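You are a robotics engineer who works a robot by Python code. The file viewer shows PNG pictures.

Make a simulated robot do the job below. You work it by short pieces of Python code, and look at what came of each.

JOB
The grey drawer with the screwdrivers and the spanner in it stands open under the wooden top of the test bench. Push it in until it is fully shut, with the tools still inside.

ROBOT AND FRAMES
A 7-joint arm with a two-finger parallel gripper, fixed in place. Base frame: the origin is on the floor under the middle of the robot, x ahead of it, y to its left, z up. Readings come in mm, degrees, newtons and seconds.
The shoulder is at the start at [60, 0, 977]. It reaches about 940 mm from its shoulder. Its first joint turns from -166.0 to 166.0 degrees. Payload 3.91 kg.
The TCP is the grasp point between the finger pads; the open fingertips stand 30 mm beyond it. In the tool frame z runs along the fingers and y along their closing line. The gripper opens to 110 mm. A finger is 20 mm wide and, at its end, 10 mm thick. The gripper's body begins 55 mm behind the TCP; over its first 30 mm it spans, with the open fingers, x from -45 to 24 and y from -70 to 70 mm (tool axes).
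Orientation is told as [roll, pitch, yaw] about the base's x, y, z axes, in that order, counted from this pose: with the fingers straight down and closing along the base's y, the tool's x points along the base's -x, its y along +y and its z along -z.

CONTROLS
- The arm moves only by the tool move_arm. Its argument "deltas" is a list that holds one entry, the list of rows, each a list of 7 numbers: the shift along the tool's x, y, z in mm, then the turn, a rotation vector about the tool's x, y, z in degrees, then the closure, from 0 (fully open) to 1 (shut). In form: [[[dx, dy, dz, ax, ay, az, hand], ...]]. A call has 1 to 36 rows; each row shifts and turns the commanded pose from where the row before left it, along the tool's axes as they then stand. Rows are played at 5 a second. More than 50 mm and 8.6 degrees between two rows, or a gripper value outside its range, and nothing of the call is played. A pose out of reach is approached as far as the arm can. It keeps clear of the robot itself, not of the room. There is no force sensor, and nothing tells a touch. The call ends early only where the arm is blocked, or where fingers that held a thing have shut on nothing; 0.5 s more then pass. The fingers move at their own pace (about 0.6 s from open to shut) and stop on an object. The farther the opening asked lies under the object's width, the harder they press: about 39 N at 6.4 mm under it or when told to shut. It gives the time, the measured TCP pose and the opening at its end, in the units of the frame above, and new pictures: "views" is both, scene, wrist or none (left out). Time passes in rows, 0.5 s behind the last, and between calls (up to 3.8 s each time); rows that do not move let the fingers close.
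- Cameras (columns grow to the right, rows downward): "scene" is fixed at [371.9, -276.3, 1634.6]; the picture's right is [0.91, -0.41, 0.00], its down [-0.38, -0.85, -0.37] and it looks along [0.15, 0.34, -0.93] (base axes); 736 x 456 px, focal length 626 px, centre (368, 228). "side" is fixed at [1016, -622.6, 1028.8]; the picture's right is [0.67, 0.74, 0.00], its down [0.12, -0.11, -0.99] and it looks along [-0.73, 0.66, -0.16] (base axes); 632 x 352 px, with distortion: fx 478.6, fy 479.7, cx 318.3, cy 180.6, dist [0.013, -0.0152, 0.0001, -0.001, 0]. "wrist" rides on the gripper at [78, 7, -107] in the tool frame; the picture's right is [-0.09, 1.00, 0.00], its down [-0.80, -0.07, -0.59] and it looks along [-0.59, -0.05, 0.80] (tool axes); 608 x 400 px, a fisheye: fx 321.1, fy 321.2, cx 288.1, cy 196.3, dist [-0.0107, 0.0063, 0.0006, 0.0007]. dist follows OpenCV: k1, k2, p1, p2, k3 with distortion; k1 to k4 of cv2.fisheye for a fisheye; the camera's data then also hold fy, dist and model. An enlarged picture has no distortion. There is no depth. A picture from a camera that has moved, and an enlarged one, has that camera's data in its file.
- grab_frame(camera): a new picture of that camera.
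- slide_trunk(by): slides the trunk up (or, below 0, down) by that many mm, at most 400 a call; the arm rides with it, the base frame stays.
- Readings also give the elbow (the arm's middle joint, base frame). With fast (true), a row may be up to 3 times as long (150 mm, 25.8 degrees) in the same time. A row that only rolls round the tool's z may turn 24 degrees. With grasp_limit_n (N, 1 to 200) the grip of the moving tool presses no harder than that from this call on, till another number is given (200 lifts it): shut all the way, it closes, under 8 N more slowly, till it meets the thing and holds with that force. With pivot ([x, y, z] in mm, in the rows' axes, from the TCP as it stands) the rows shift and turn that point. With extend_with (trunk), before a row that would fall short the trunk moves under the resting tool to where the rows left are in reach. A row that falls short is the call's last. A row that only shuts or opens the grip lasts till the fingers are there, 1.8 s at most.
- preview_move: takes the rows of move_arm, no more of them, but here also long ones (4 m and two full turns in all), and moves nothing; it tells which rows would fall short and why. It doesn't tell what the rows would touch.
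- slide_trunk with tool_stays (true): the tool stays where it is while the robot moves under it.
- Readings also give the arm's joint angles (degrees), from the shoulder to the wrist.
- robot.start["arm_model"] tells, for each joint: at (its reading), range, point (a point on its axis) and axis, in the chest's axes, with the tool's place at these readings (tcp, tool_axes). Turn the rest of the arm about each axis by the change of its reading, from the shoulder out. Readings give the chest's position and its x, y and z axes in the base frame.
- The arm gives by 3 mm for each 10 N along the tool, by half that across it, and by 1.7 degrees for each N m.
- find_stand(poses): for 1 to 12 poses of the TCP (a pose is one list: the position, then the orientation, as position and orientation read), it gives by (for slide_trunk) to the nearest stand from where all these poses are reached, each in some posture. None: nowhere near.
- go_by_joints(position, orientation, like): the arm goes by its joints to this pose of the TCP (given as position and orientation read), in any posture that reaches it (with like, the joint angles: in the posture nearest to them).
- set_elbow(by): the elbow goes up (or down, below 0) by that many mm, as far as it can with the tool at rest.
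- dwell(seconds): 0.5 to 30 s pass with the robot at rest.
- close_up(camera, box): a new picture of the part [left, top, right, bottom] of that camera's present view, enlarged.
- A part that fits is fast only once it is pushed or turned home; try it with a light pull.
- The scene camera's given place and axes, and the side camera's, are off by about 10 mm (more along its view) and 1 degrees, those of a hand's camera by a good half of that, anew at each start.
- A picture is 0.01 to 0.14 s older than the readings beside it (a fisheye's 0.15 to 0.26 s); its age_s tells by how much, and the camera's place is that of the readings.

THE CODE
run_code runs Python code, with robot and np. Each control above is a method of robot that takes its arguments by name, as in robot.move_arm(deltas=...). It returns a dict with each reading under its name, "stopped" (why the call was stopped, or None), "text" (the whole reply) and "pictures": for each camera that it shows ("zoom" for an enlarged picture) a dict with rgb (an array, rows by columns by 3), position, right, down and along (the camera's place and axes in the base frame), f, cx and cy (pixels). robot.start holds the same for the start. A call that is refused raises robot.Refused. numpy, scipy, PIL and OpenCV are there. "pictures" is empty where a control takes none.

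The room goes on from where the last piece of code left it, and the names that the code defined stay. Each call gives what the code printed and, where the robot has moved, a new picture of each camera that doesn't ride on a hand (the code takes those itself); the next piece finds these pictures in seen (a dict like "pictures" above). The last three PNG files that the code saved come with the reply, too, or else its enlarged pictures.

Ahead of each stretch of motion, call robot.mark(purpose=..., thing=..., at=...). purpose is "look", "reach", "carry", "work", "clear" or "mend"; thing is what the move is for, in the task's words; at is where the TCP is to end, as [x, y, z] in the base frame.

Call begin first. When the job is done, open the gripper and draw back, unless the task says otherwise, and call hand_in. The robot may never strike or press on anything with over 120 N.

Request:
begin()

```text
The code runs in /workdir/runs/start0.
time_s: 0.0
position: [395.0, -398.7, 1017.6]
orientation: [-0.1, 0.0, 0.0]
grip_width: 109.9
joint angles: [63.4, 23.4, 18.2, 88.6, -7.6, 69.2, -43.8]
elbow: [155.2, -159.5, 1312.0]
trunk travel left (down, up): [-422.0, 188.0]
chest position: [0.0, 0.5, 976.5]
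chest axes: [[1.0, -0.0002, 0.0], [0.0002, 1.0, 0.0001], [0.0, -0.0001, 1.0]]
at 0 s; pictures: scene, side
```

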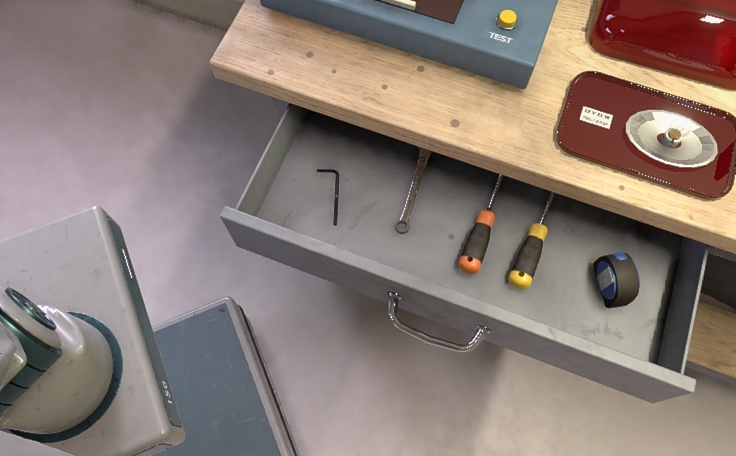

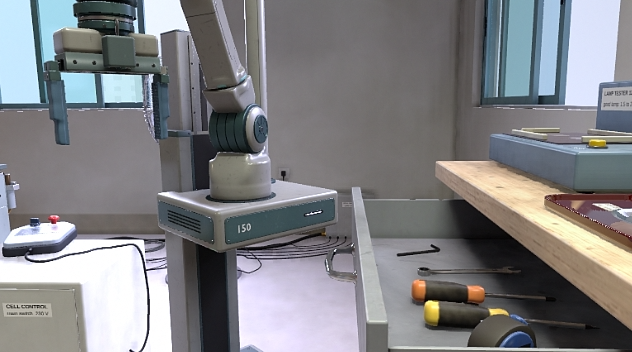

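```python
import json
from PIL import Image
s=robot.start
print({k:v for k,v in s.items() if k not in('pictures',)})
for k,p in s['pictures'].items():
    print(k,{a:b for a,b in p.items() if a!='rgb'})
w=robot.grab_frame(camera='wrist')
print(w['text'])
for k,p in w['pictures'].items():
    print(k,{a:b for a,b in p.items() if a!='rgb'})
    Image.fromarray(p['rgb']).resize((1216,800),Image.LANCZOS).save('w0.png')
Image.fromarray(s['pictures']['scene']['rgb']).resize((1472,912),Image.LANCZOS).save('sc0.png')
Image.fromarray(s['pictures']['side']['rgb']).resize((1264,704),Image.LANCZOS).save('si0.png')
```

```text
{'stopped': None, 'text': 'time_s: 0.0\nposition: [395.0, -398.7, 1017.6]\norientation: [-0.1, 0.0, 0.0]\ngrip_width: 109.9\njoint angles: [63.4, 23.4, 18.2, 88.6, -7.6, 69.2, -43.8]\nelbow: [155.2, -159.5, 1312.0]\ntrunk travel left (down, up): [-422.0, 188.0]\nchest position: [0.0, 0.5, 976.5]\nchest axes: [[1.0, -0.0002, 0.0], [0.0002, 1.0, 0.0001], [0.0, -0.0001, 1.0]]', 'time_s': 0.0, 'position': [395.0, -398.7, 1017.6], 'orientation': [-0.1, 0.0, 0.0], 'grip_width': 109.9, 'joint angles': [63.4, 23.4, 18.2, 88.6, -7.6, 69.2, -43.8], 'elbow': [155.2, -159.5, 1312.0], 'trunk travel left (down, up)': [-422.0, 188.0], 'chest position': [0.0, 0.5, 976.5], 'chest axes': [[1.0, -0.0002, 0.0], [0.0002, 1.0, 0.0001], [0.0, -0.0001, 1.0]], 'arm_model': {'at': [63.36, 23.43, 18.2, 88.59, -7.64, 69.21, -43.84], 'range': [[-164.0, 164.0], [-84.0, 118.0], [-147.0, 147.0], [2.0, 147.0], [-164.0, 164.0], [-115.0, 115.0], [-172.0, 172.0]], 'point': [[60.0, 0.1, -159.9], [60.0, 0.1, 0.1], [80.3, -40.4, 104.7], [153.0, -159.1, 334.5], [234.6, -244.5, 329.7], [395.1, -398.6, 245.3], [395.1, -398.6, 175.3]], 'axis': [[0.0, -0.0001, -1.0], [0.8939, 0.4484, 0.0], [0.1782, -0.3553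, 0.9176], [0.7206, 0.6821, 0.1241], [0.6742, -0.6477, -0.355], [0.6928, 0.7212, -0.0001], [-0.0001, 0.0, -1.0]], 'slides': [False, False, False, False, False, False, False], 'tcp': [395.1, -398.6, 40.3], 'tool_axes': [[-1.0, 0.0002, 0.0001], [0.0002, 1.0, 0.0], [-0.0001, 0.0, -1.0]]}}
scene {'position': array([ 371.9, -276.3, 1634.6]), 'right': array([ 0.9121, -0.41  ,  0.    ]), 'down': array([-0.3808, -0.8471, -0.3708]), 'along': array([ 0.152 ,  0.3382, -0.9287]), 'f': 626.4, 'cx': 368.0, 'cy': 228.0, 'age_s': 0.054}
wrist {'position': array([ 318.3, -392.2, 1123.2]), 'right': array([0.0883, 0.9961, 0.0012]), 'down': array([ 0.8016, -0.0718,  0.5935]), 'along': array([ 0.5913, -0.0514, -0.8049]), 'f': 321.1, 'cx': 288.1, 'cy': 196.3, 'fy': 321.2, 'dist': array([-0.0107,  0.0063,  0.0006,  0.0007]), 'model': 'fisheye', 'age_s': 0.193}
side {'position': array([1016. , -622.6, 1028.8]), 'right': array([0.6686, 0.7436, 0.    ]), 'down': array([ 0.1205, -0.1084, -0.9868]), 'along': array([-0.7338,  0.6598, -0.1621]), 'f': 478.6, 'cx': 318.3, 'cy': 180.6, 'fy': 479.7, 'dist': array([ 0.013 , -0.0152,  0.0001, -0.001 ,  0.    ]), 'model': 'radial', 'age_s': 0.08}
taken
wrist {'position': array([ 318.3, -392.2, 1123.2]), 'right': array([0.0883, 0.9961, 0.0012]), 'down': array([ 0.8016, -0.0718,  0.5935]), 'along': array([ 0.5913, -0.0514, -0.8049]), 'f': 321.1, 'cx': 288.1, 'cy': 196.3, 'fy': 321.2, 'dist': array([-0.0107,  0.0063,  0.0006,  0.0007]), 'model': 'fisheye', 'age_s': 0.193}
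at 0 s; pictures: w0.png, sc0.png, si0.png
```

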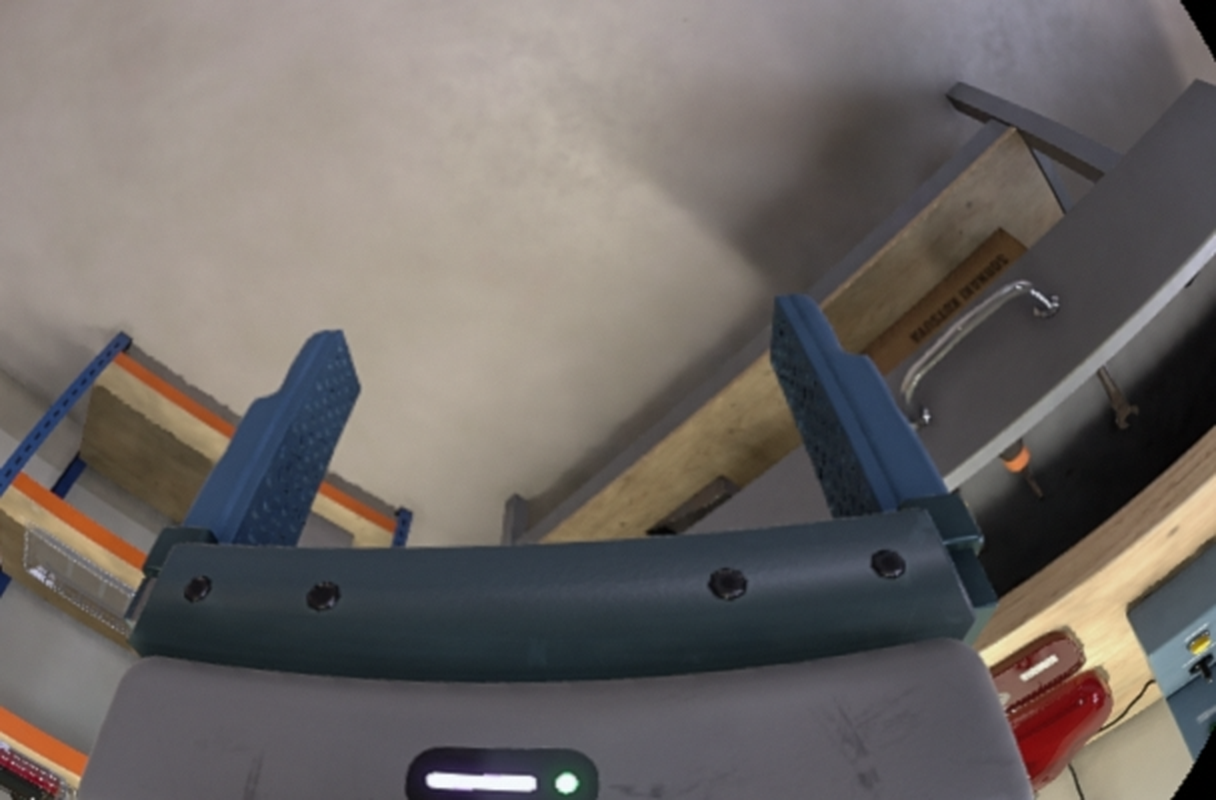

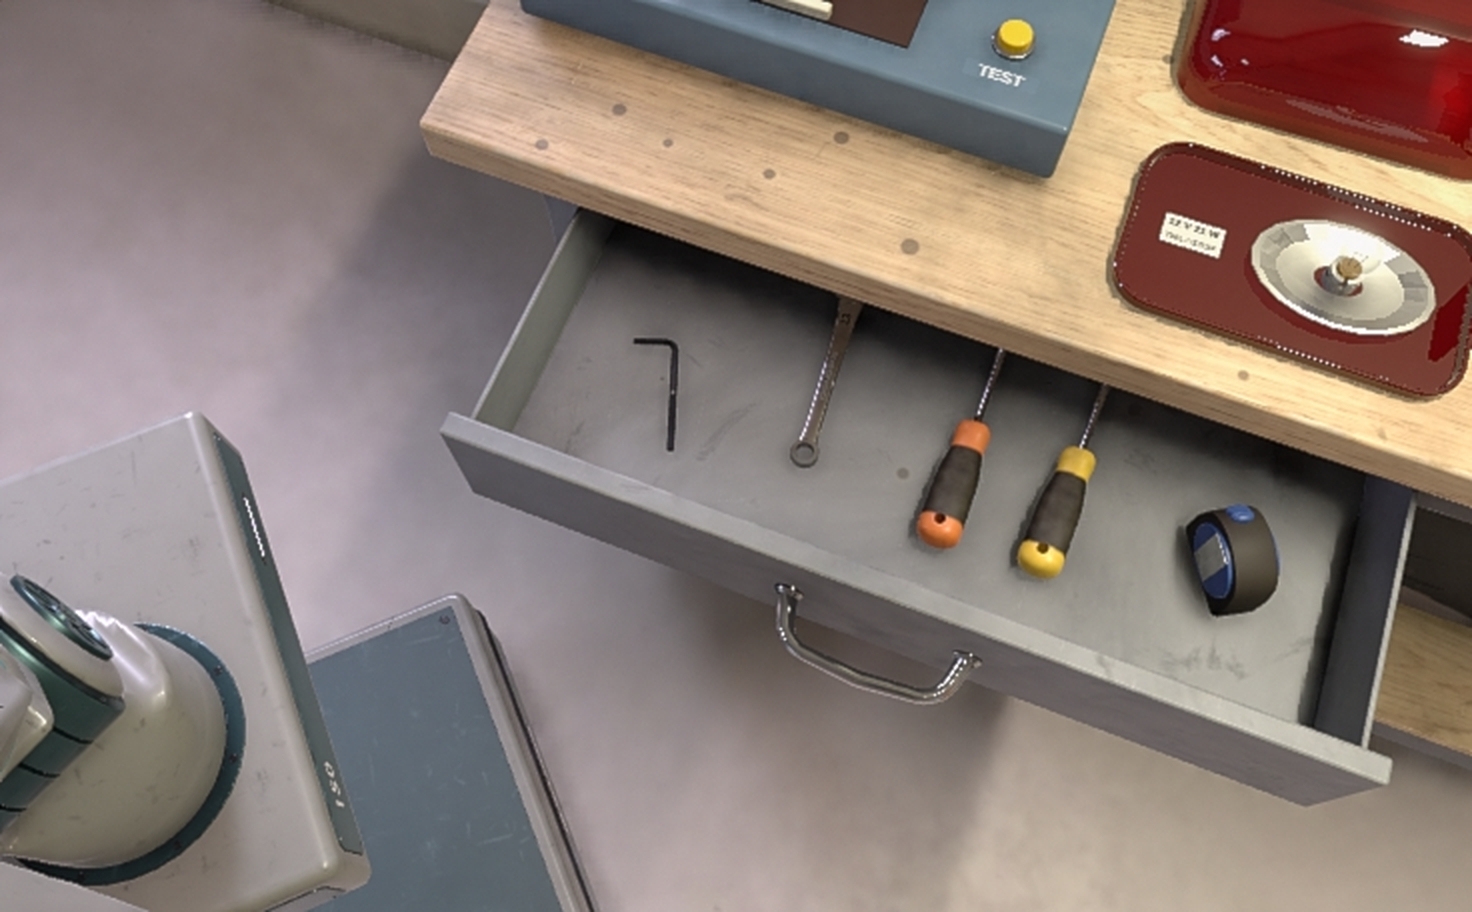

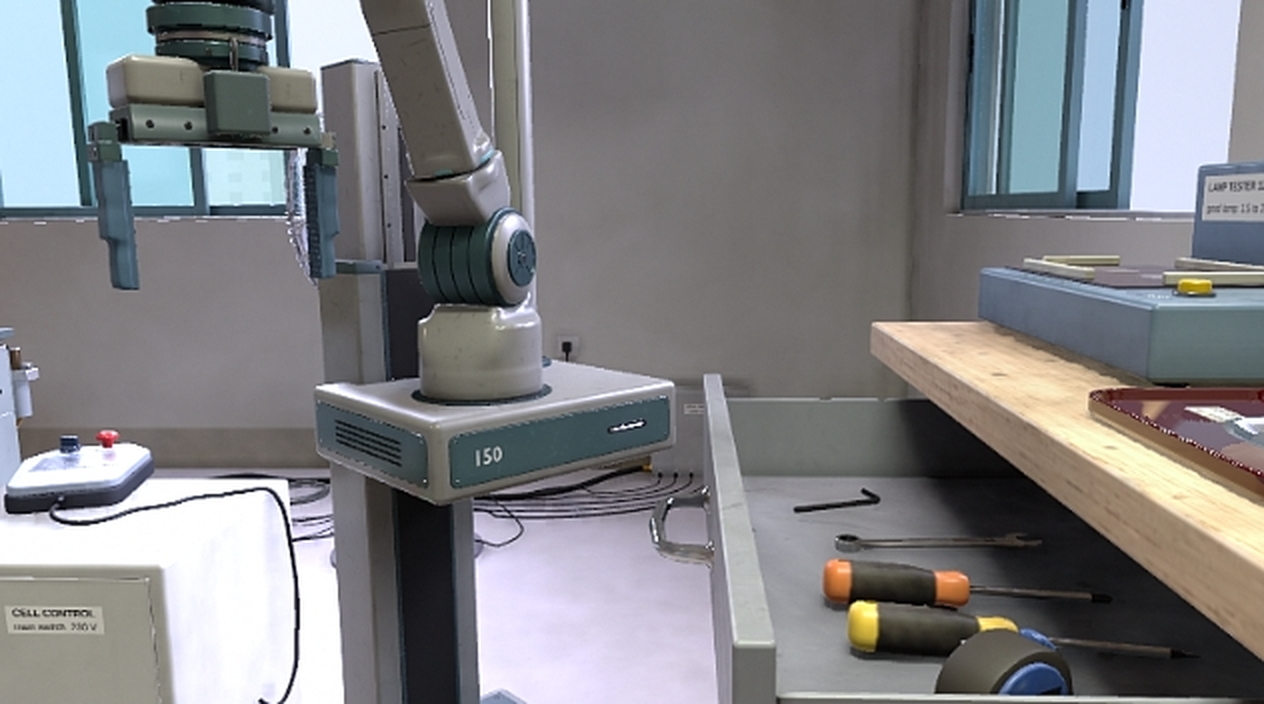

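```python
Z={}
def cu(name,cam,box):
    r=robot.close_up(camera=cam,box=box)
    p=r['pictures']['zoom']; Z[name]=p
    print(name,p['rgb'].shape,{a:b for a,b in p.items() if a!='rgb'})
    Image.fromarray(p['rgb']).save(name+'.png')
cu('a','side',[300,170,470,352])
cu('b','scene',[360,260,520,370])
cu('c','side',[400,140,632,352])
```

```text
a (351, 632, 3) {'position': array([1016. , -622.6, 1028.8]), 'right': array([0.6686, 0.7436, 0.    ]), 'down': array([ 0.1205, -0.1084, -0.9868]), 'along': array([-0.7338,  0.6598, -0.1621]), 'f': 926.7, 'cx': 186.7, 'cy': 20.3, 'age_s': 0.08}
b (456, 736, 3) {'position': array([ 371.9, -276.3, 1634.6]), 'right': array([ 0.9121, -0.41  ,  0.    ]), 'down': array([-0.3808, -0.8471, -0.3708]), 'along': array([ 0.152 ,  0.3382, -0.9287]), 'f': 2596.8, 'cx': 69.5, 'cy': -132.7, 'age_s': 0.054}
c (351, 632, 3) {'position': array([1016. , -622.6, 1028.8]), 'right': array([0.6686, 0.7436, 0.    ]), 'down': array([ 0.1205, -0.1084, -0.9868]), 'along': array([-0.7338,  0.6598, -0.1621]), 'f': 795.3, 'cx': 90.1, 'cy': 67.2, 'age_s': 0.08}
at 0 s; pictures: a.png, b.png, c.png
```

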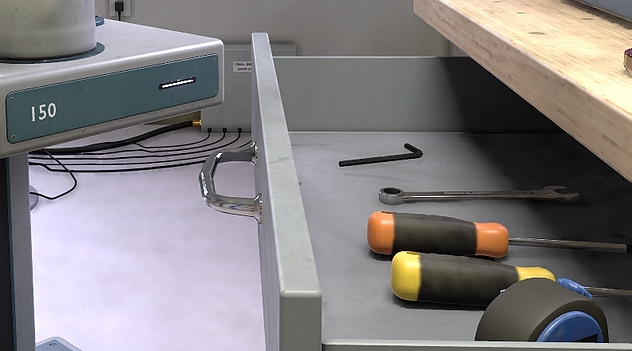

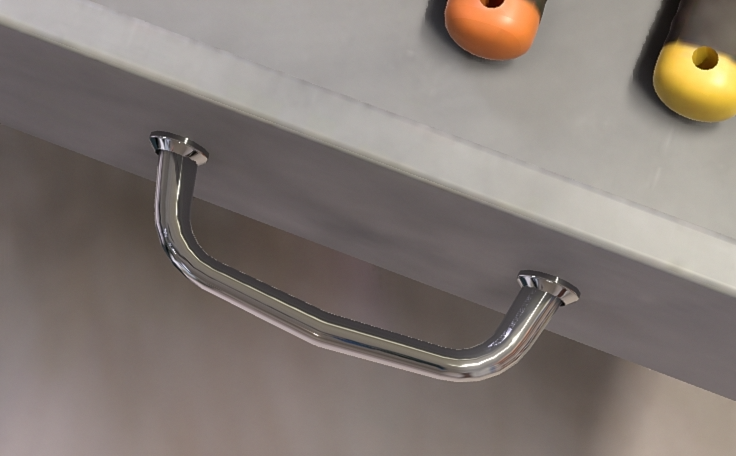

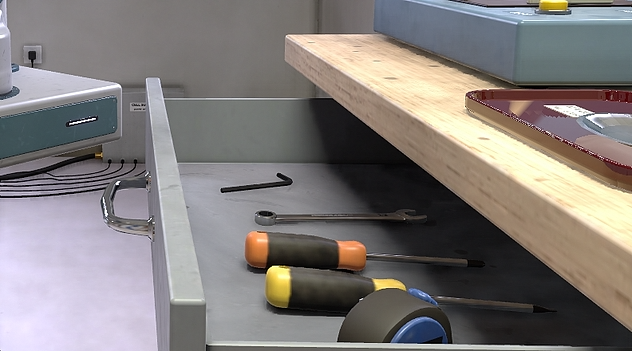

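```python
import cv2
def ray(p,u,v):
    if p.get('model')=='fisheye':
        K=np.array([[p['f'],0,p['cx']],[0,p['fy'],p['cy']],[0,0,1.]])
        x,y=cv2.fisheye.undistortPoints(np.array([[[u,v]]],float),K,np.array(p['dist'],float)).ravel()
    elif p.get('model')=='radial':
        K=np.array([[p['f'],0,p['cx']],[0,p['fy'],p['cy']],[0,0,1.]])
        x,y=cv2.undistortPoints(np.array([[[u,v]]],float),K,np.array(p['dist'],float)).ravel()
    else:
        x=(u-p['cx'])/p['f'];y=(v-p['cy'])/p['f']
    d=x*p['right']+y*p['down']+p['along']
    return np.array(p['position'],float),d/np.linalg.norm(d)
def tri(*rs):
    A=np.zeros((3,3));b=np.zeros(3)
    for o,d in rs:
        M=np.eye(3)-np.outer(d,d);A+=M;b+=M@o
    X=np.linalg.solve(A,b)
    return X.round(1),[round(float(np.linalg.norm(np.cross(X-o,d))),1) for o,d in rs]
def onz(r,z):
    o,d=r; return o+d*(z-o[2])/d[2]
def proj(p,X):
    X=np.array(X,float)-p['position']; c=np.array([X@p['right'],X@p['down'],X@p['along']])
    K=np.array([[p['f'],0,p['cx']],[0,p.get('fy',p['f']),p['cy']],[0,0,1.]])
    if p.get('model')=='fisheye':
        return cv2.fisheye.projectPoints(c.reshape(1,1,3),np.zeros(3),np.zeros(3),K,np.array(p['dist'],float))[0].ravel()
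    return cv2.projectPoints(c.reshape(1,1,3),np.zeros(3),np.zeros(3),K,np.array(p.get('dist',np.zeros(5)),float))[0].ravel()
SC=s['pictures']['scene'];SI=s['pictures']['side'];W0=w['pictures']['wrist']
def sc(u,v): return ray(SC,u/2-.25,v/2-.25)
def wr(u,v): return ray(W0,u/2-.25,v/2-.25)
print('far top outer',tri(sc(441,431),ray(Z['a'],252,34)))
print('far top inner',tri(sc(451,413),ray(Z['a'],267,33)))
print('near top outer',tri(sc(1388,783),ray(Z['a'],280,293)))
print('near top inner',tri(sc(1391,759),ray(Z['a'],321,292)))
print('bench corner top',tri(sc(421,124),ray(Z['c'],286,35)))
print('bench corner bot',tri(sc(430,154),ray(Z['c'],285,60)))
print('post far',tri(ray(Z['b'],180,146),ray(Z['a'],255,153),wr(1046,305)))
print('post near',tri(ray(Z['b'],549,286),ray(Z['a'],260,207),wr(921,417)))
print('post far',tri(ray(Z['b'],180,146),ray(Z['a'],255,153)))
print('post near',tri(ray(Z['b'],549,286),ray(Z['a'],260,207)))
print('handle mid',tri(ray(Z['b'],322,330),ray(Z['a'],206,178),wr(955,328)))
print('ring',tri(sc(804,453),ray(Z['a'],391,192)))
print('hex end',tri(sc(670,450),ray(Z['a'],340,164)))
print('button',tri(sc(1015,35),ray(SI,1194/2,282/2),wr(1200,641)))
for n,(u,v) in dict(b1=(421,124),b2=(1472,472)).items(): print(n,onz(sc(u,v),880))
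for sg in(-1,1):
    print('finger',proj(SI,[395,-398.7+sg*60,1017.6-30])*2)
```

```text
far top outer (array([321.7, 104.5, 850.4]), [4.9, 4.9])
far top inner (array([333. , 114.8, 851.4]), [3.8, 3.8])
near top outer (array([ 772.4, -349.9,  854. ]), [1.0, 1.0])
near top inner (array([ 783.2, -338. ,  854.1]), [0.1, 0.1])
bench corner top (array([389. , 311. , 896.9]), [5.1, 5.1])
bench corner bot (array([387.8, 312.1, 861.5]), [4.6, 4.6])
post far (array([504.4, -81.7, 797.8]), [4.9, 4.3, 5.5])
post near (array([ 593.5, -171.2,  799.1]), [2.9, 3.8, 4.9])
post far (array([500.3, -78.8, 794.3]), [2.5, 2.5])
post near (array([ 591.1, -170.2,  795.2]), [1.1, 1.1])
handle mid (array([ 521.5, -155.9,  796.4]), [5.5, 2.2, 5.5])
ring (array([563. ,  25.5, 751.7]), [1.7, 1.7])
hex end (array([471.4,  71.4, 744.9]), [2.6, 2.6])
button (array([768.1, 156.8, 971.9]), [4.5, 3.0, 4.5])
b1 [393.13681049 329.240936   880.        ]
b2 [ 923.9455975  -205.94523947  880.        ]
finger [142.51421398 273.58004479]
finger [335.24690375 265.12252651]
at 0 s; pictures: none, as the robot has not moved
```

```python
cu('d','scene',[200,50,360,160])
cu('e','scene',[580,220,736,410])
cu('f','wrist',[420,20,608,230])
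n=np.array([.710,.704,0]);t=np.array([.704,-.710,0])
for uv in[(947,95),(958,83),(958,110),(505,500),(515,494),(528,502)]:
    X=onz(wr(*uv),0);print(uv,X.round(),X@n,X@t)
print('tape top',tri(sc(1262,560),ray(Z['a'],540,280)), 'blue',tri(sc(1240,514),ray(Z['a'],573,287)))
```

```text
d (456, 736, 3) {'position': array([ 371.9, -276.3, 1634.6]), 'right': array([ 0.9121, -0.41  ,  0.    ]), 'down': array([-0.3808, -0.8471, -0.3708]), 'along': array([ 0.152 ,  0.3382, -0.9287]), 'f': 2596.8, 'cx': 732.8, 'cy': 737.9, 'age_s': 0.054}
e (456, 736, 3) {'position': array([ 371.9, -276.3, 1634.6]), 'right': array([ 0.9121, -0.41  ,  0.    ]), 'down': array([-0.3808, -0.8471, -0.3708]), 'along': array([ 0.152 ,  0.3382, -0.9287]), 'f': 1503.4, 'cx': -147.2, 'cy': 19.2, 'age_s': 0.054}
f (608, 608, 3) {'position': array([ 318.3, -392.2, 1123.2]), 'right': array([0.0883, 0.9961, 0.0012]), 'down': array([ 0.8016, -0.0718,  0.5935]), 'along': array([ 0.5913, -0.0514, -0.8049]), 'f': 263.3, 'cx': 43.2, 'cy': 564.4, 'age_s': 0.193}
(947, 95) [507. 297.   0.] 569.0731677947181 146.5092367619611
(958, 83) [481. 320.   0.] 566.7931642209089 111.4805138491389
(958, 110) [535. 326.   0.] 609.5976985171258 145.51824072556852
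(505, 500) [1460. -673.    0.] 562.8130406876281 1505.8271478074344
(515, 494) [1441. -645.    0.] 569.0771719941979 1471.7633885268604
(528, 502) [1472. -616.    0.] 611.1443180159118 1473.4644760678798
tape top (array([ 802.7, -192.4,  819.6]), [3.6, 3.6]) blue (array([ 808.9, -159.1,  808.9]), [0.5, 0.5])
at 0 s; pictures: d.png, e.png, f.png
```

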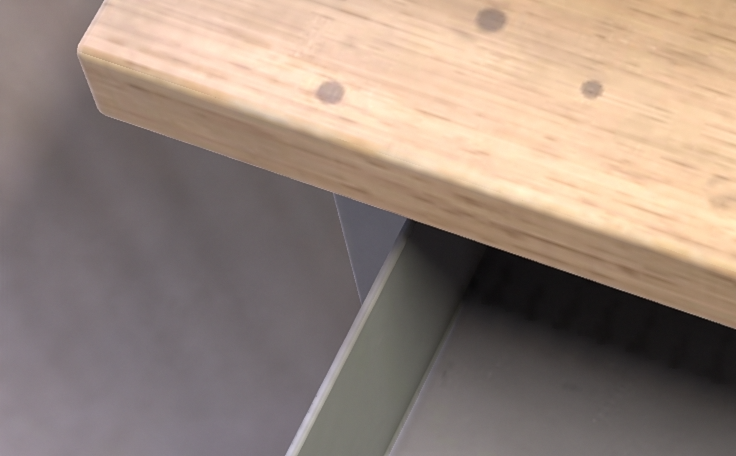

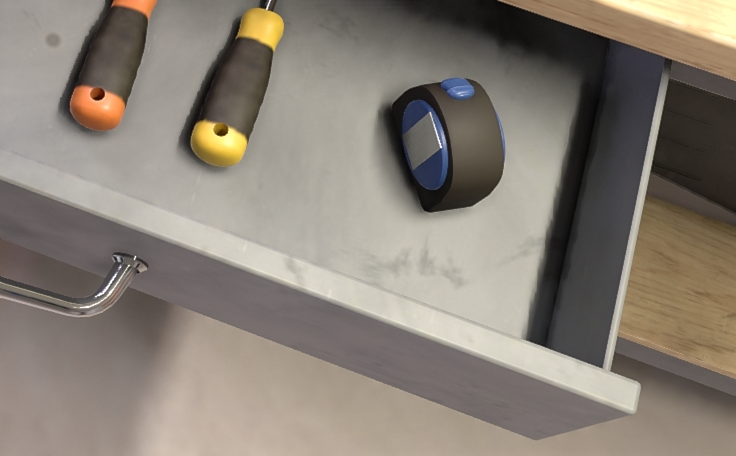

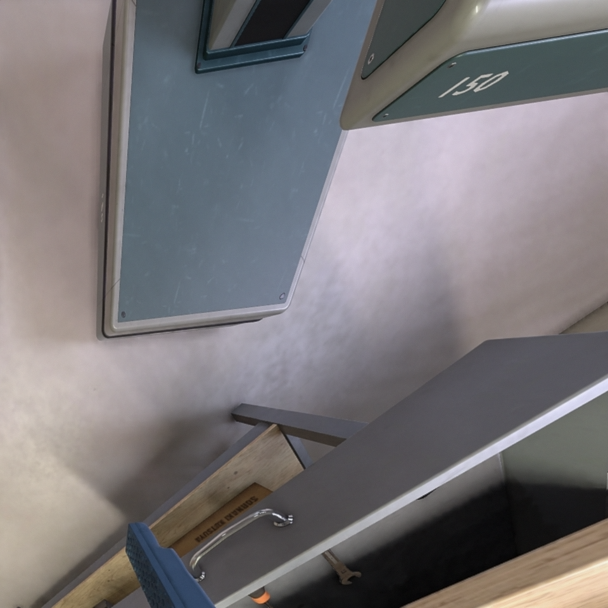

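```python
from scipy.spatial.transform import Rotation as Rot
R0=np.diag([-1.,1,-1])
def RM(o): return Rot.from_euler('xyz',o,degrees=True).as_matrix()@R0
def rows_from(poses,grips):
    out=[]
    for (p0,Ra),(p1,Rb),g in zip(poses[:-1],poses[1:],grips):
        out.append([*map(float,Ra.T@(p1-p0)),*map(float,Rot.from_matrix(Ra.T@Rb).as_rotvec(degrees=True)),float(g)])
    return out
def ease(N):
    v=np.minimum(np.minimum(np.arange(1,N+1),np.arange(N,0,-1)),3).astype(float)
    return np.r_[0,np.cumsum(v)/v.sum()]
def seg(p0,Ra,p1,Rb,N):
    rv=Rot.from_matrix(Ra.T@Rb).as_rotvec()
    return [(p0+(p1-p0)*u,Ra@Rot.from_rotvec(rv*u).as_matrix()) for u in ease(N)]
# direction of the drawer front / bench edge
for a,b,z in[((441,431),(1388,783),853),((451,413),(1391,759),853),((430,154),(1472,511),862)]:
    d=onz(sc(*b),z)-onz(sc(*a),z);print('normal yaw',np.degrees(np.arctan2(d[1],d[0]))+90)
d=onz(wr(945,482),855)-onz(wr(1215,237),855);print('wrist yaw',np.degrees(np.arctan2(d[1],d[0]))+90)
yaw=44.8
n=np.array([np.cos(np.radians(yaw)),np.sin(np.radians(yaw)),0]);t=np.array([n[1],-n[0],0]);ez=np.array([0,0,1.])
Rp=RM([0,-75,yaw])
p0=np.array(s['position']);Rs=RM(s['orientation'])
ppre=178*n+474*t+808*ez
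path=seg(p0,Rs,ppre,Rp,14)
rows=rows_from(path,np.clip(np.arange(1,15)/8,0,1))
print(np.round(rows,1),ppre)
pv=robot.preview_move(deltas=[rows+rows_from(seg(ppre,Rp,ppre+320*n,Rp,10),[1]*10)])
print(pv['text'])
```

```text
normal yaw 44.50136573937007
normal yaw 44.55342147936624
normal yaw 44.30604101009689
wrist yaw 44.78901792307668
[[-1.8  5.2  5.8 -0.8 -2.  -1.1  0.1]
 [-3.4 10.2 11.9 -1.6 -3.9 -2.1  0.2]
 [-4.4 14.6 18.6 -2.4 -5.9 -3.2  0.4]
 [-3.2 13.6 19.6 -2.4 -5.9 -3.2  0.5]
 [-1.9 12.6 20.4 -2.4 -5.9 -3.2  0.6]
 [-0.4 11.7 21.1 -2.4 -5.9 -3.2  0.8]
 [ 1.2 10.8 21.5 -2.4 -5.9 -3.2  0.9]
 [ 2.8 10.  21.7 -2.4 -5.9 -3.2  1. ]
 [ 4.5  9.2 21.8 -2.4 -5.9 -3.2  1. ]
 [ 6.3  8.6 21.6 -2.4 -5.9 -3.2  1. ]
 [ 8.   8.1 21.2 -2.4 -5.9 -3.2  1. ]
 [ 9.8  7.7 20.6 -2.4 -5.9 -3.2  1. ]
 [ 7.6  4.9 13.2 -1.6 -3.9 -2.1  1. ]
 [ 4.2  2.4  6.4 -0.8 -2.  -1.1  1. ]] [ 460.30020663 -210.91163974  808.        ]
every row is in reach
at 0 s; pictures: scene, side
```

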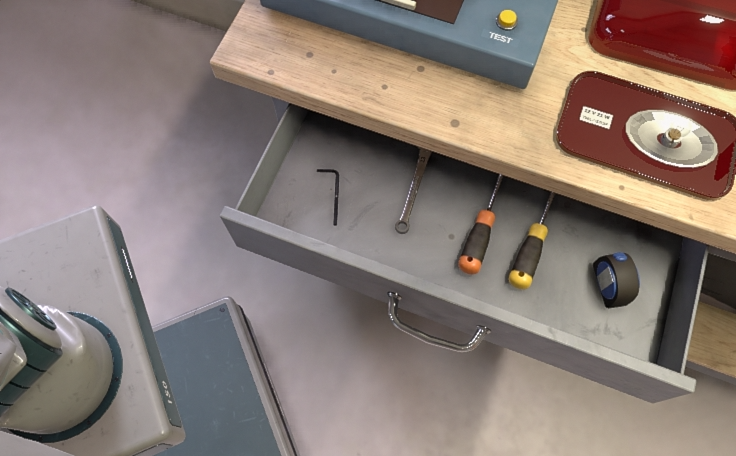

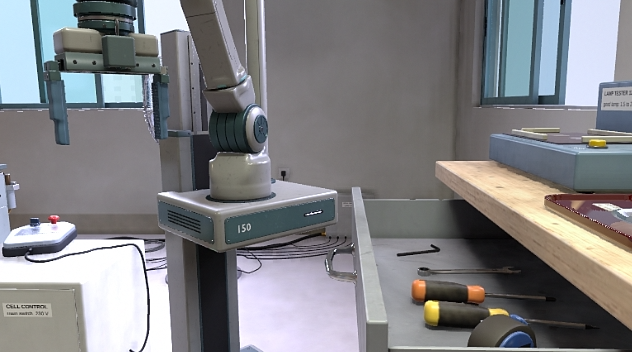

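```python
robot.mark(purpose='reach',thing='grey drawer',at=[float(x) for x in ppre])
r1=robot.move_arm(deltas=[rows],views='both')
print(r1['text'])
W1=r1['pictures']['wrist']
Image.fromarray(W1['rgb']).resize((1216,800),Image.LANCZOS).save('w1.png')
cu('g','side',[250,215,390,305])
cu('h','scene',[330,270,510,410])
```

```text
time_s: 3.5
position: [460.3, -211.3, 807.1]
orientation: [0.4, -74.9, 44.4]
grip_width: 0.0
joint angles: [96.9, 70.4, 54.2, 116.1, 35.2, 38.5, -136.9]
elbow: [44.1, -364.6, 1081.9]
joints allow a turn about the tool's z of: [330.0, -110.0]
trunk travel left (down, up): [-422.0, 188.0]
chest position: [0.0, 0.3, 976.5]
chest axes: [[1.0, 0.0, -0.0001], [0.0, 1.0, 0.0003], [0.0001, -0.0003, 1.0]]
g (351, 632, 3) {'position': array([1016. , -622.6, 1028.8]), 'right': array([0.6686, 0.7436, 0.    ]), 'down': array([ 0.1205, -0.1084, -0.9868]), 'along': array([-0.7338,  0.6598, -0.1621]), 'f': 1873.9, 'cx': 309.1, 'cy': -134.6, 'age_s': 0.052}
h (456, 736, 3) {'position': array([ 371.9, -276.3, 1634.6]), 'right': array([ 0.9121, -0.41  ,  0.    ]), 'down': array([-0.3808, -0.8471, -0.3708]), 'along': array([ 0.152 ,  0.3382, -0.9287]), 'f': 2040.4, 'cx': 198.6, 'cy': -136.8, 'age_s': 0.093}
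at 3 s; pictures: scene, side, w1.png, g.png, h.png
```

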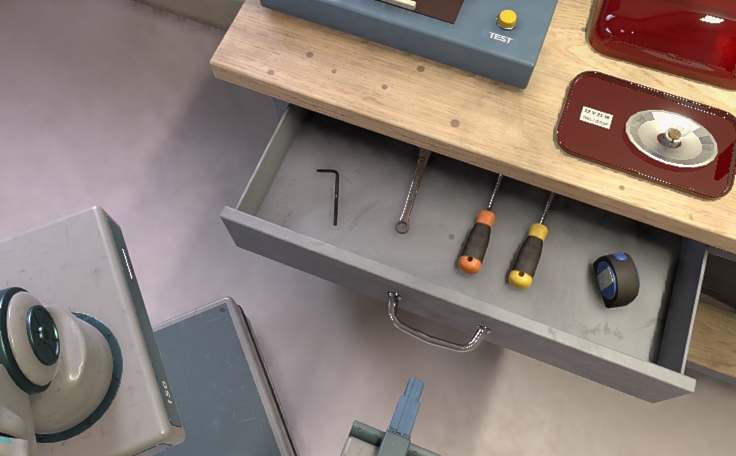

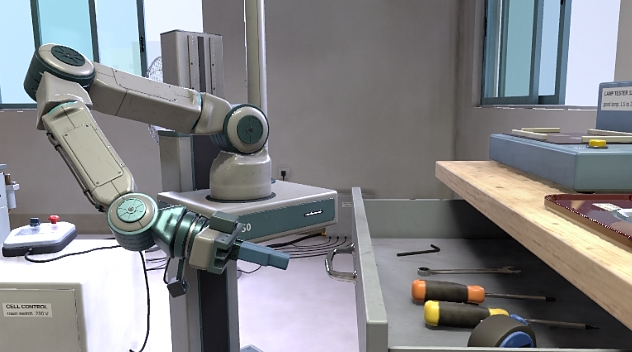

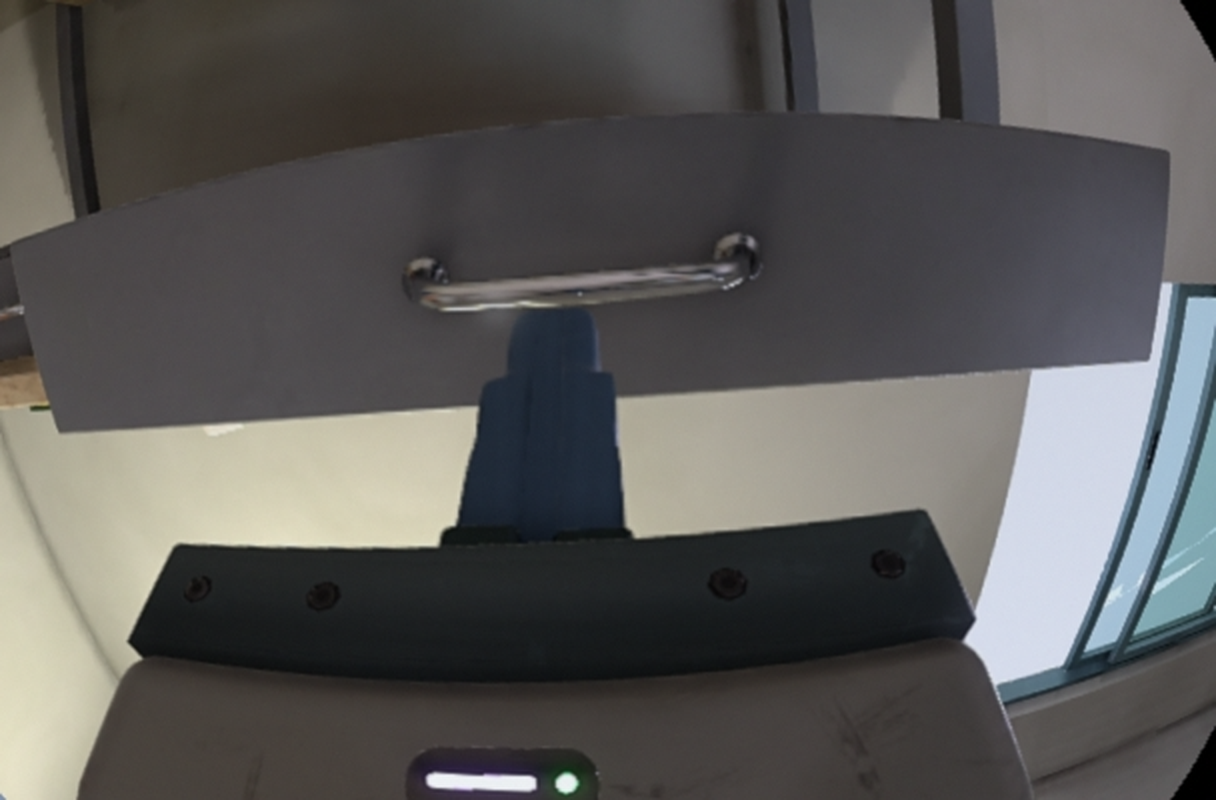

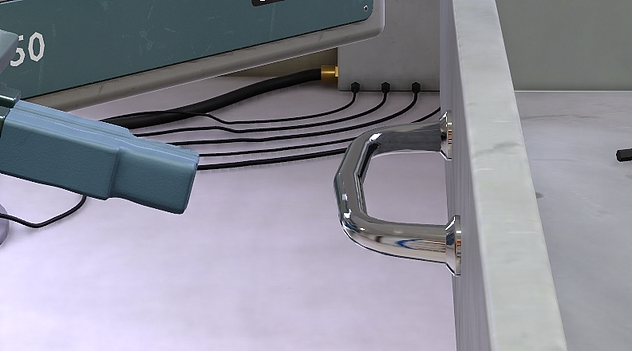

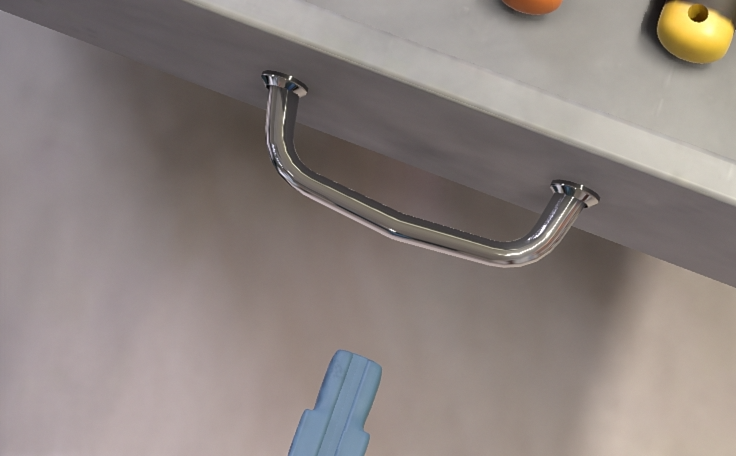

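```python
def ntz(X): X=np.array(X,float);return np.round([X@n,X@t,X[2]],1)
def w1(u,v): return ray(W1,u/2-.25,v/2-.25)
P1=np.array(r1['position']);R1=RM(r1['orientation'])
tip=P1+30*R1[:,2];print('tip',ntz(tip))
print('proj tip g',proj(Z['g'],tip),'h',proj(Z['h'],tip),proj(Z['h'],tip-10*R1[:,0]),'w',proj(W1,tip+10*R1[:,0])*2)
X,e=tri(ray(Z['g'],192,180),ray(Z['h'],361,364));print('tip seen',ntz(X),e)
X,e=tri(ray(Z['g'],347,186),ray(Z['h'],396,226));print('bar seen',ntz(X),e)
X,e=tri(w1(580,288),ray(Z['h'],396,226));print('bar w1+scene',ntz(X),e)
X,e=tri(w1(580,288),wr(955,328));print('bar w1+w0',ntz(X),e)
for a,b,c in[((737,256),(1046,305),(285,82)),((426,279),(921,417),(576,192))]:
    X,e=tri(w1(*a),wr(*b));print('post ww',ntz(X),e)
    X,e=tri(w1(*a),ray(Z['h'],*c));print('post ws',ntz(X),e)
for a,b in[((1149,359),(441,431)),((59,432),(1388,783)),((1170,152),(473,491)),((10,244),(1306,805))]:
    X,e=tri(w1(*a),sc(*b));print('corner',ntz(X),e)
X,e=tri(w1(1170,152),wr(1197,80));print('corner ww',ntz(X),e)
cu('i','wrist',[0,90,110,230])
```

```text
tip [206.7 474.3 799.3]
proj tip g [212.6698473  167.43267921] h [358.48873903 349.92508818] [362.45966153 340.11785542] w [568.66553513 280.81671196]
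tip seen [200.7 477.4 795.5] [1.6, 1.6]
bar seen [259.5 472.3 792.6] [1.6, 1.6]
bar w1+scene [258.6 472.9 803.1] [0.9, 0.9]
bar w1+w0 [257.9 478.6 802.6] [4.8, 4.8]
post ww [299.2 415.8 803. ] [2.7, 2.7]
post ws [300.  410.8 803.3] [2.1, 2.1]
post ww [304.  539.3 803. ] [2.1, 2.1]
post ws [298.9 536.3 802.3] [0.5, 0.5]
corner [305.  158.2 863. ] [2.4, 2.4]
corner [304.  787.8 859.5] [3.9, 3.9]
corner [304.8 157.8 747.8] [3.1, 3.1]
corner [303.1 785.9 746.7] [4.4, 4.4]
corner ww [300.8 170.2 748.4] [1.7, 1.7]
i (608, 608, 3) {'position': array([ 367. , -292.8,  759.4]), 'right': array([-0.6855,  0.7229,  0.0867]), 'down': array([-0.2099, -0.3103,  0.9272]), 'along': array([0.6972, 0.6174, 0.3645]), 'f': 850.6, 'cx': 1138.7, 'cy': 450.9, 'age_s': 0.198}
at 3 s; pictures: i.png
```

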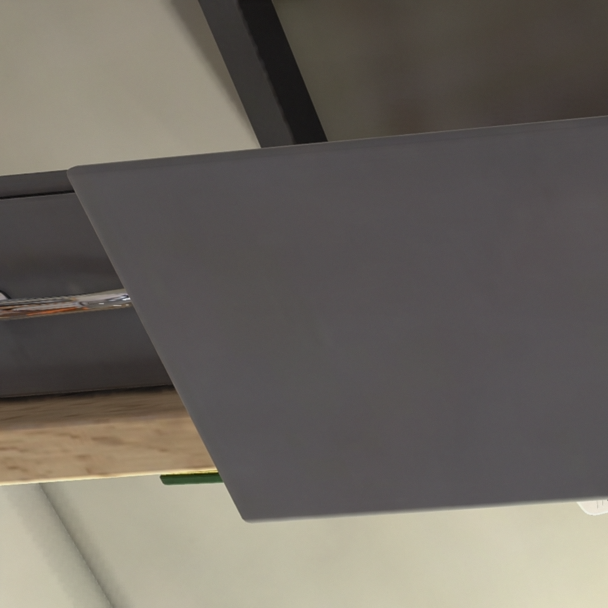

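```python
def onn(r,N):
    o,d=r; return o+d*(N-o@n)/(d@n)
for N in(304,):
    print(N,[ntz(onn(ray(Z['i'],*uv),N)) for uv in[(68,169),(246,521)]])
for N in(500,520,540,560):
    print(N,[ntz(onn(ray(Z['i'],*uv),N)) for uv in[(40,173),(40,195),(100,390),(100,480),(60,304)]])
```

```text
304 [array([304. , 779.9, 746.7]), array([304. , 781.7, 859.3])]
500 [array([ 500. , 1041.6,  737.4]), array([ 500. , 1047.8,  747.7]), array([ 500. , 1073.8,  851.8]), array([ 500. , 1104.2,  905. ]), array([ 500. , 1069.4,  803.1])]
520 [array([ 520. , 1067.4,  736.4]), array([ 520. , 1073.9,  747.2]), array([ 520. , 1101.1,  855.9]), array([ 520. , 1132.8,  911.5]), array([ 520. , 1096.4,  805. ])]
540 [array([ 540. , 1093.2,  735.4]), array([ 540. , 1100. ,  746.7]), array([ 540. , 1128.3,  860.1]), array([ 540. , 1161.4,  918.1]), array([ 540. , 1123.4,  807. ])]
560 [array([ 560. , 1119. ,  734.4]), array([ 560. , 1126.1,  746.2]), array([ 560. , 1155.5,  864.2]), array([ 560. , 1190. ,  924.6]), array([ 560. , 1150.5,  808.9])]
at 3 s; pictures: none, as the robot has not moved
```

```python
steps=np.array([8,13,13,10,9,10,14,18,20,20,20,20,20,20,18,15,11,8,5.]);print(steps.sum())
ps=[(ppre+n*d,Rp) for d in np.r_[0,np.cumsum(steps)]]
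pc=ps[-1][0]
robot.mark(purpose='work',thing='grey drawer',at=[float(x) for x in pc])
r2=robot.move_arm(deltas=[rows_from(ps,[1]*len(steps))],views='both')
print(r2['text']);print('cmd',ntz(pc),'meas',ntz(r2['position']))
W2=r2['pictures']['wrist']
Image.fromarray(W2['rgb']).resize((1216,800),Image.LANCZOS).save('w2.png')
cu('g2','side',[420,160,632,352])
cu('h2','scene',[430,130,736,310])
```

```text
272.0
time_s: 7.6
position: [652.6, -19.5, 808.0]
orientation: [0.5, -75.0, 44.4]
grip_width: 0.0
joint angles: [67.9, 86.9, 69.7, 107.4, 42.2, 7.4, -136.9]
elbow: [236.1, -339.6, 985.3]
joints allow a turn about the tool's z of: [340.0, -140.0]
trunk travel left (down, up): [-422.0, 188.0]
chest position: [-0.2, 0.4, 976.5]
chest axes: [[1.0, 0.0, 0.0003], [0.0, 1.0, 0.0002], [-0.0003, -0.0002, 1.0]]
cmd [450. 474. 808.] meas [449.3 473.7 808. ]
g2 (351, 632, 3) {'position': array([1016. , -622.6, 1028.8]), 'right': array([0.6686, 0.7436, 0.    ]), 'down': array([ 0.1205, -0.1084, -0.9868]), 'along': array([-0.7338,  0.6598, -0.1621]), 'f': 878.1, 'cx': 33.7, 'cy': 37.6, 'age_s': 0.082}
h2 (456, 736, 3) {'position': array([ 371.9, -276.3, 1634.6]), 'right': array([ 0.9121, -0.41  ,  0.    ]), 'down': array([-0.3808, -0.8471, -0.3708]), 'along': array([ 0.152 ,  0.3382, -0.9287]), 'f': 1506.7, 'cx': -149.1, 'cy': 247.2, 'age_s': 0.056}
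at 8 s; pictures: scene, side, w2.png, g2.png, h2.png
```

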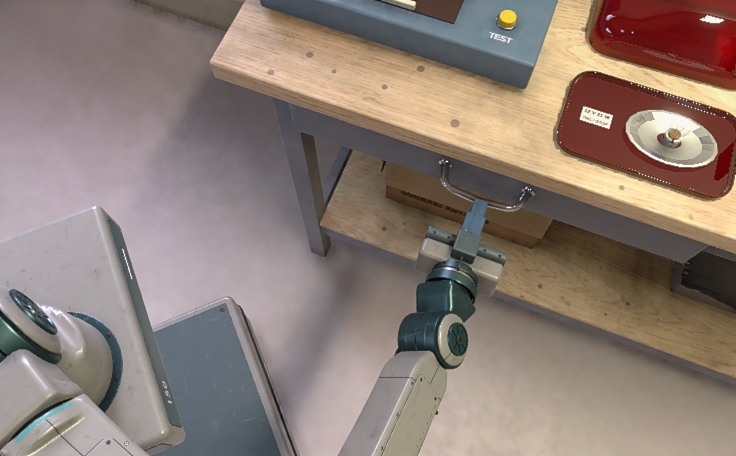

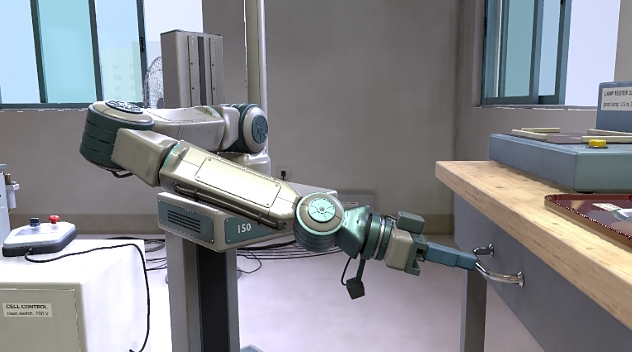

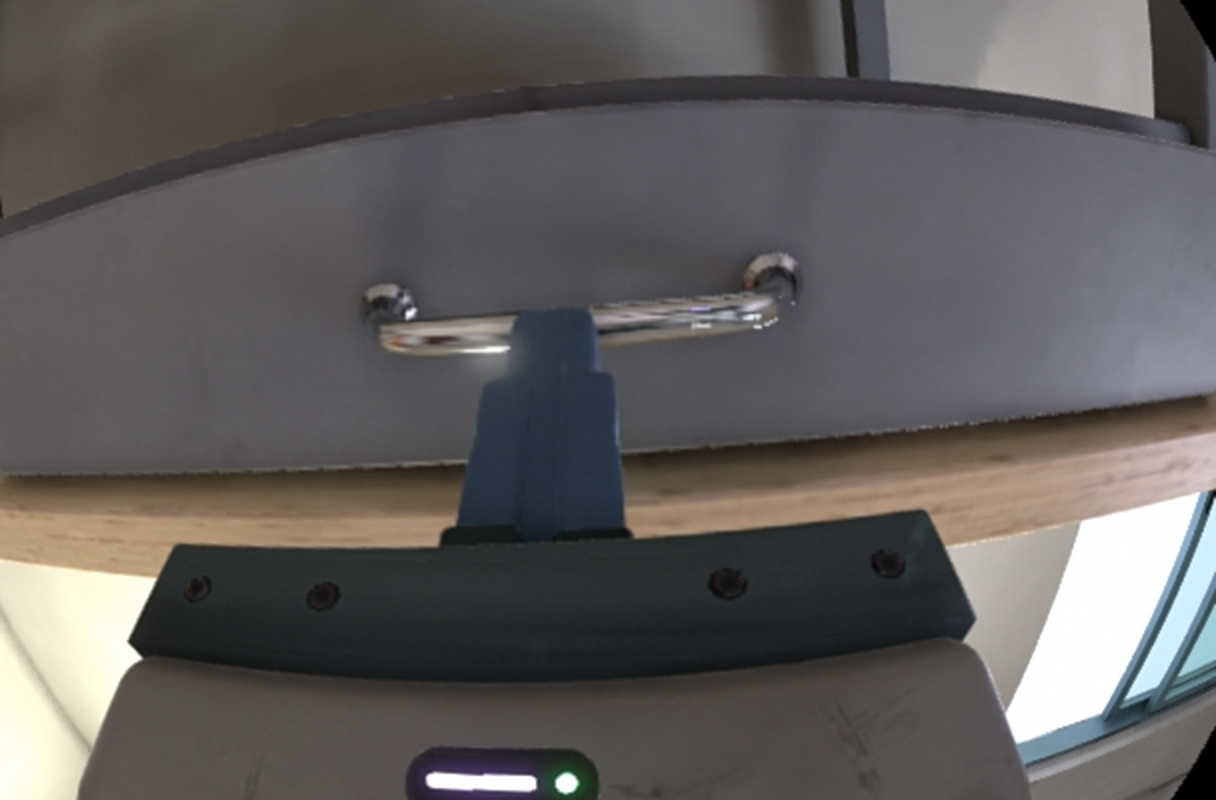

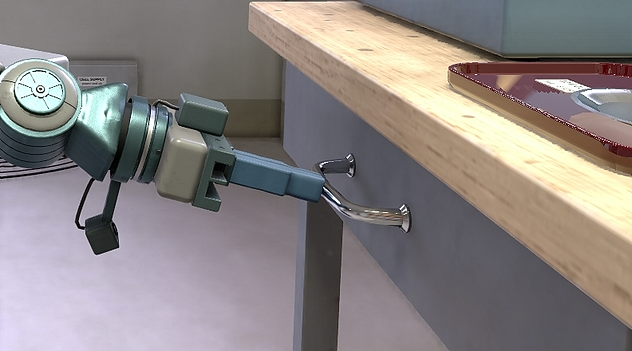

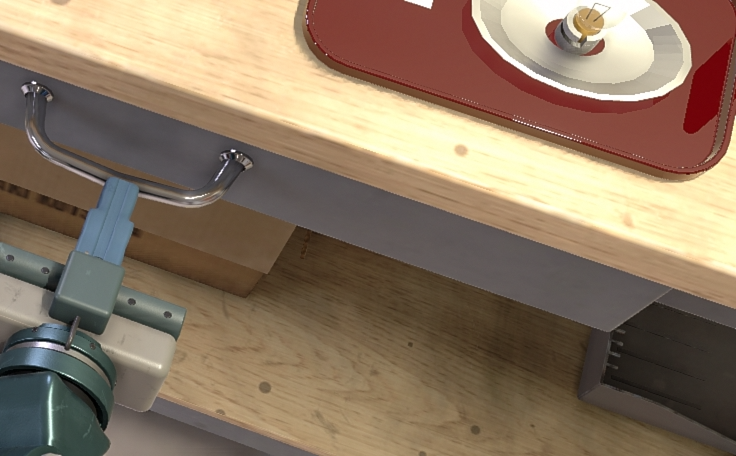

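```python
cu('j','scene',[650,215,736,290])
cu('k','scene',[255,85,355,160])
for uv in[(608,331),(300,227)]:
    print(ntz(onz(ray(Z['h2'],*uv),747)))
for uv in[(473,491),(1306,805)]:
    print('start',ntz(onz(sc(*uv),747)))
print('posts',ntz(onz(ray(Z['h2'],236,159),802)),ntz(onz(ray(Z['h'],576,192),802)))
cu('l','wrist',[520,20,608,120])
```

```text
j (456, 736, 3) {'position': array([ 371.9, -276.3, 1634.6]), 'right': array([ 0.9121, -0.41  ,  0.    ]), 'down': array([-0.3808, -0.8471, -0.3708]), 'along': array([ 0.152 ,  0.3382, -0.9287]), 'f': 3808.7, 'cx': -1501.4, 'cy': 79.0, 'age_s': 0.056}
k (456, 736, 3) {'position': array([ 371.9, -276.3, 1634.6]), 'right': array([ 0.9121, -0.41  ,  0.    ]), 'down': array([-0.3808, -0.8471, -0.3708]), 'along': array([ 0.152 ,  0.3382, -0.9287]), 'f': 3808.7, 'cx': 751.0, 'cy': 869.4, 'age_s': 0.056}
[516.1 789.8 747. ]
[515.6 593.5 747. ]
start [302.6 155.5 747. ]
start [299.6 788.5 747. ]
posts [517.6 537.3 802. ] [298.9 536.8 802. ]
l (608, 608, 3) {'position': array([ 561.3, -102.7,  760.8]), 'right': array([-0.6857,  0.7226,  0.0874]), 'down': array([-0.2102, -0.3115,  0.9267]), 'along': array([0.6968, 0.6171, 0.3655]), 'f': 329.5, 'cx': -98.7, 'cy': 706.3, 'age_s': 0.194}
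at 8 s; pictures: j.png, k.png, l.png
```

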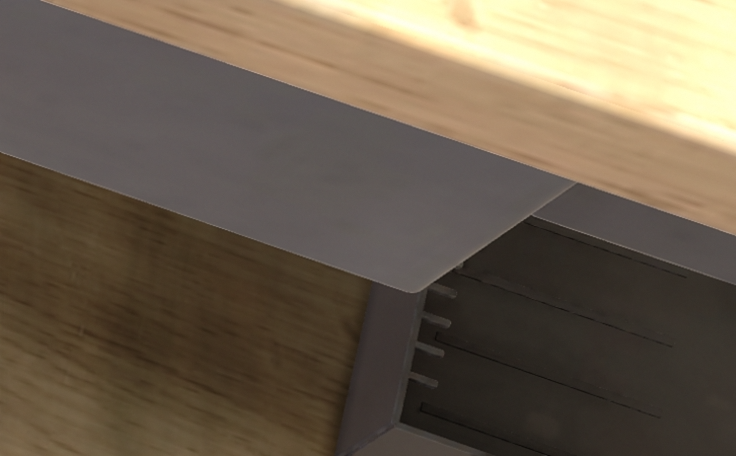

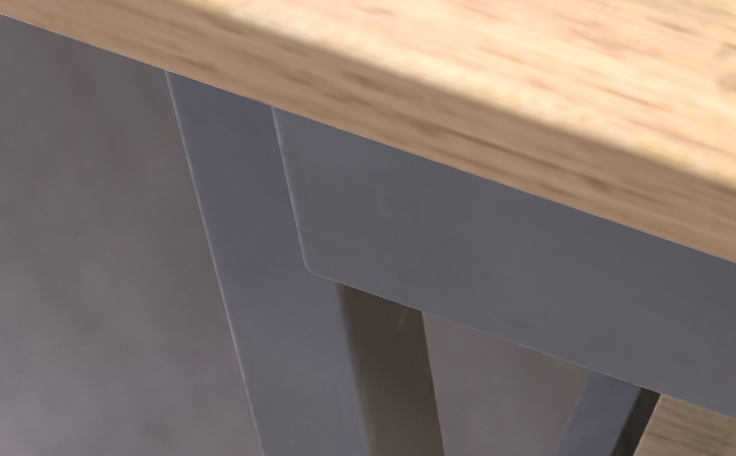

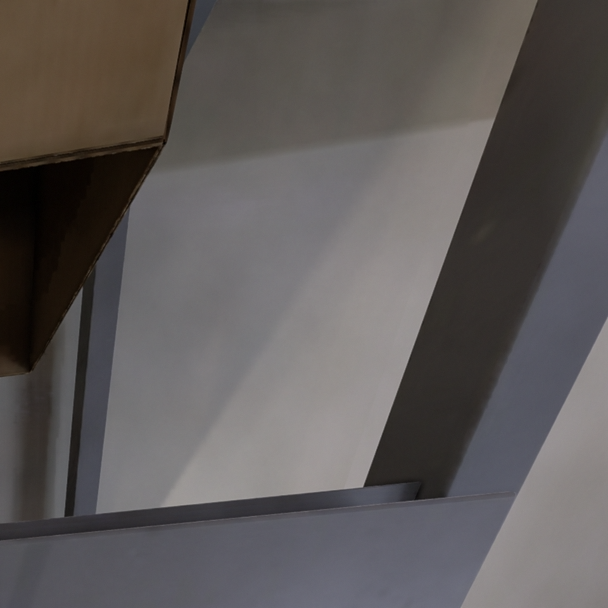

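```python
for z in(747,735):
    print(z,[ntz(onz(ray(Z['j'],*uv),z)) for uv in[(10,155),(400,290),(540,218),(730,283)]])
# leg front face: inner front edge seen from scene (k) and wrist (l)
def vplane(p,a,b):
    o,d1=ray(p,*a);_,d2=ray(p,*b);m=np.cross(d1,d2);return m/np.linalg.norm(m),o
m1,o1=vplane(Z['k'],(338,286),(371,450));m2,o2=vplane(Z['l'],(446,494),(606,140))
for z in(700,600):
    X=np.linalg.solve(np.array([m1,m2,ez]),[m1@o1,m2@o2,z]);print('leg edge',ntz(X))
im=Z['j']['rgb'][150:330,480:736].astype(float)
Image.fromarray(np.clip(im*2,0,255).astype('uint8')).resize((1024,720),Image.BICUBIC).save('j2.png')
im=Z['i']['rgb'][140:500,0:260].astype(float)
Image.fromarray(np.clip(im*2,0,255).astype('uint8')).resize((650,900),Image.BICUBIC).save('i2.png')
cu('m','wrist',[0,90,60,290])
```

```text
747 [array([515.8, 689.7, 747. ]), array([515.2, 786.9, 747. ]), array([546.4, 815.8, 747. ]), array([546.1, 862.3, 747. ])]
735 [array([521.9, 692.8, 735. ]), array([521.3, 791.4, 735. ]), array([552.8, 820.6, 735. ]), array([552.5, 867.7, 735. ])]
leg edge [572.8 131.7 700. ]
leg edge [571.3 133.  600. ]
m (608, 608, 3) {'position': array([ 561.3, -102.7,  760.8]), 'right': array([-0.6857,  0.7226,  0.0874]), 'down': array([-0.2102, -0.3115,  0.9267]), 'along': array([0.6968, 0.6171, 0.3655]), 'f': 658.4, 'cx': 1029.3, 'cy': 325.2, 'age_s': 0.194}
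at 8 s; pictures: j2.png, i2.png, m.png
```

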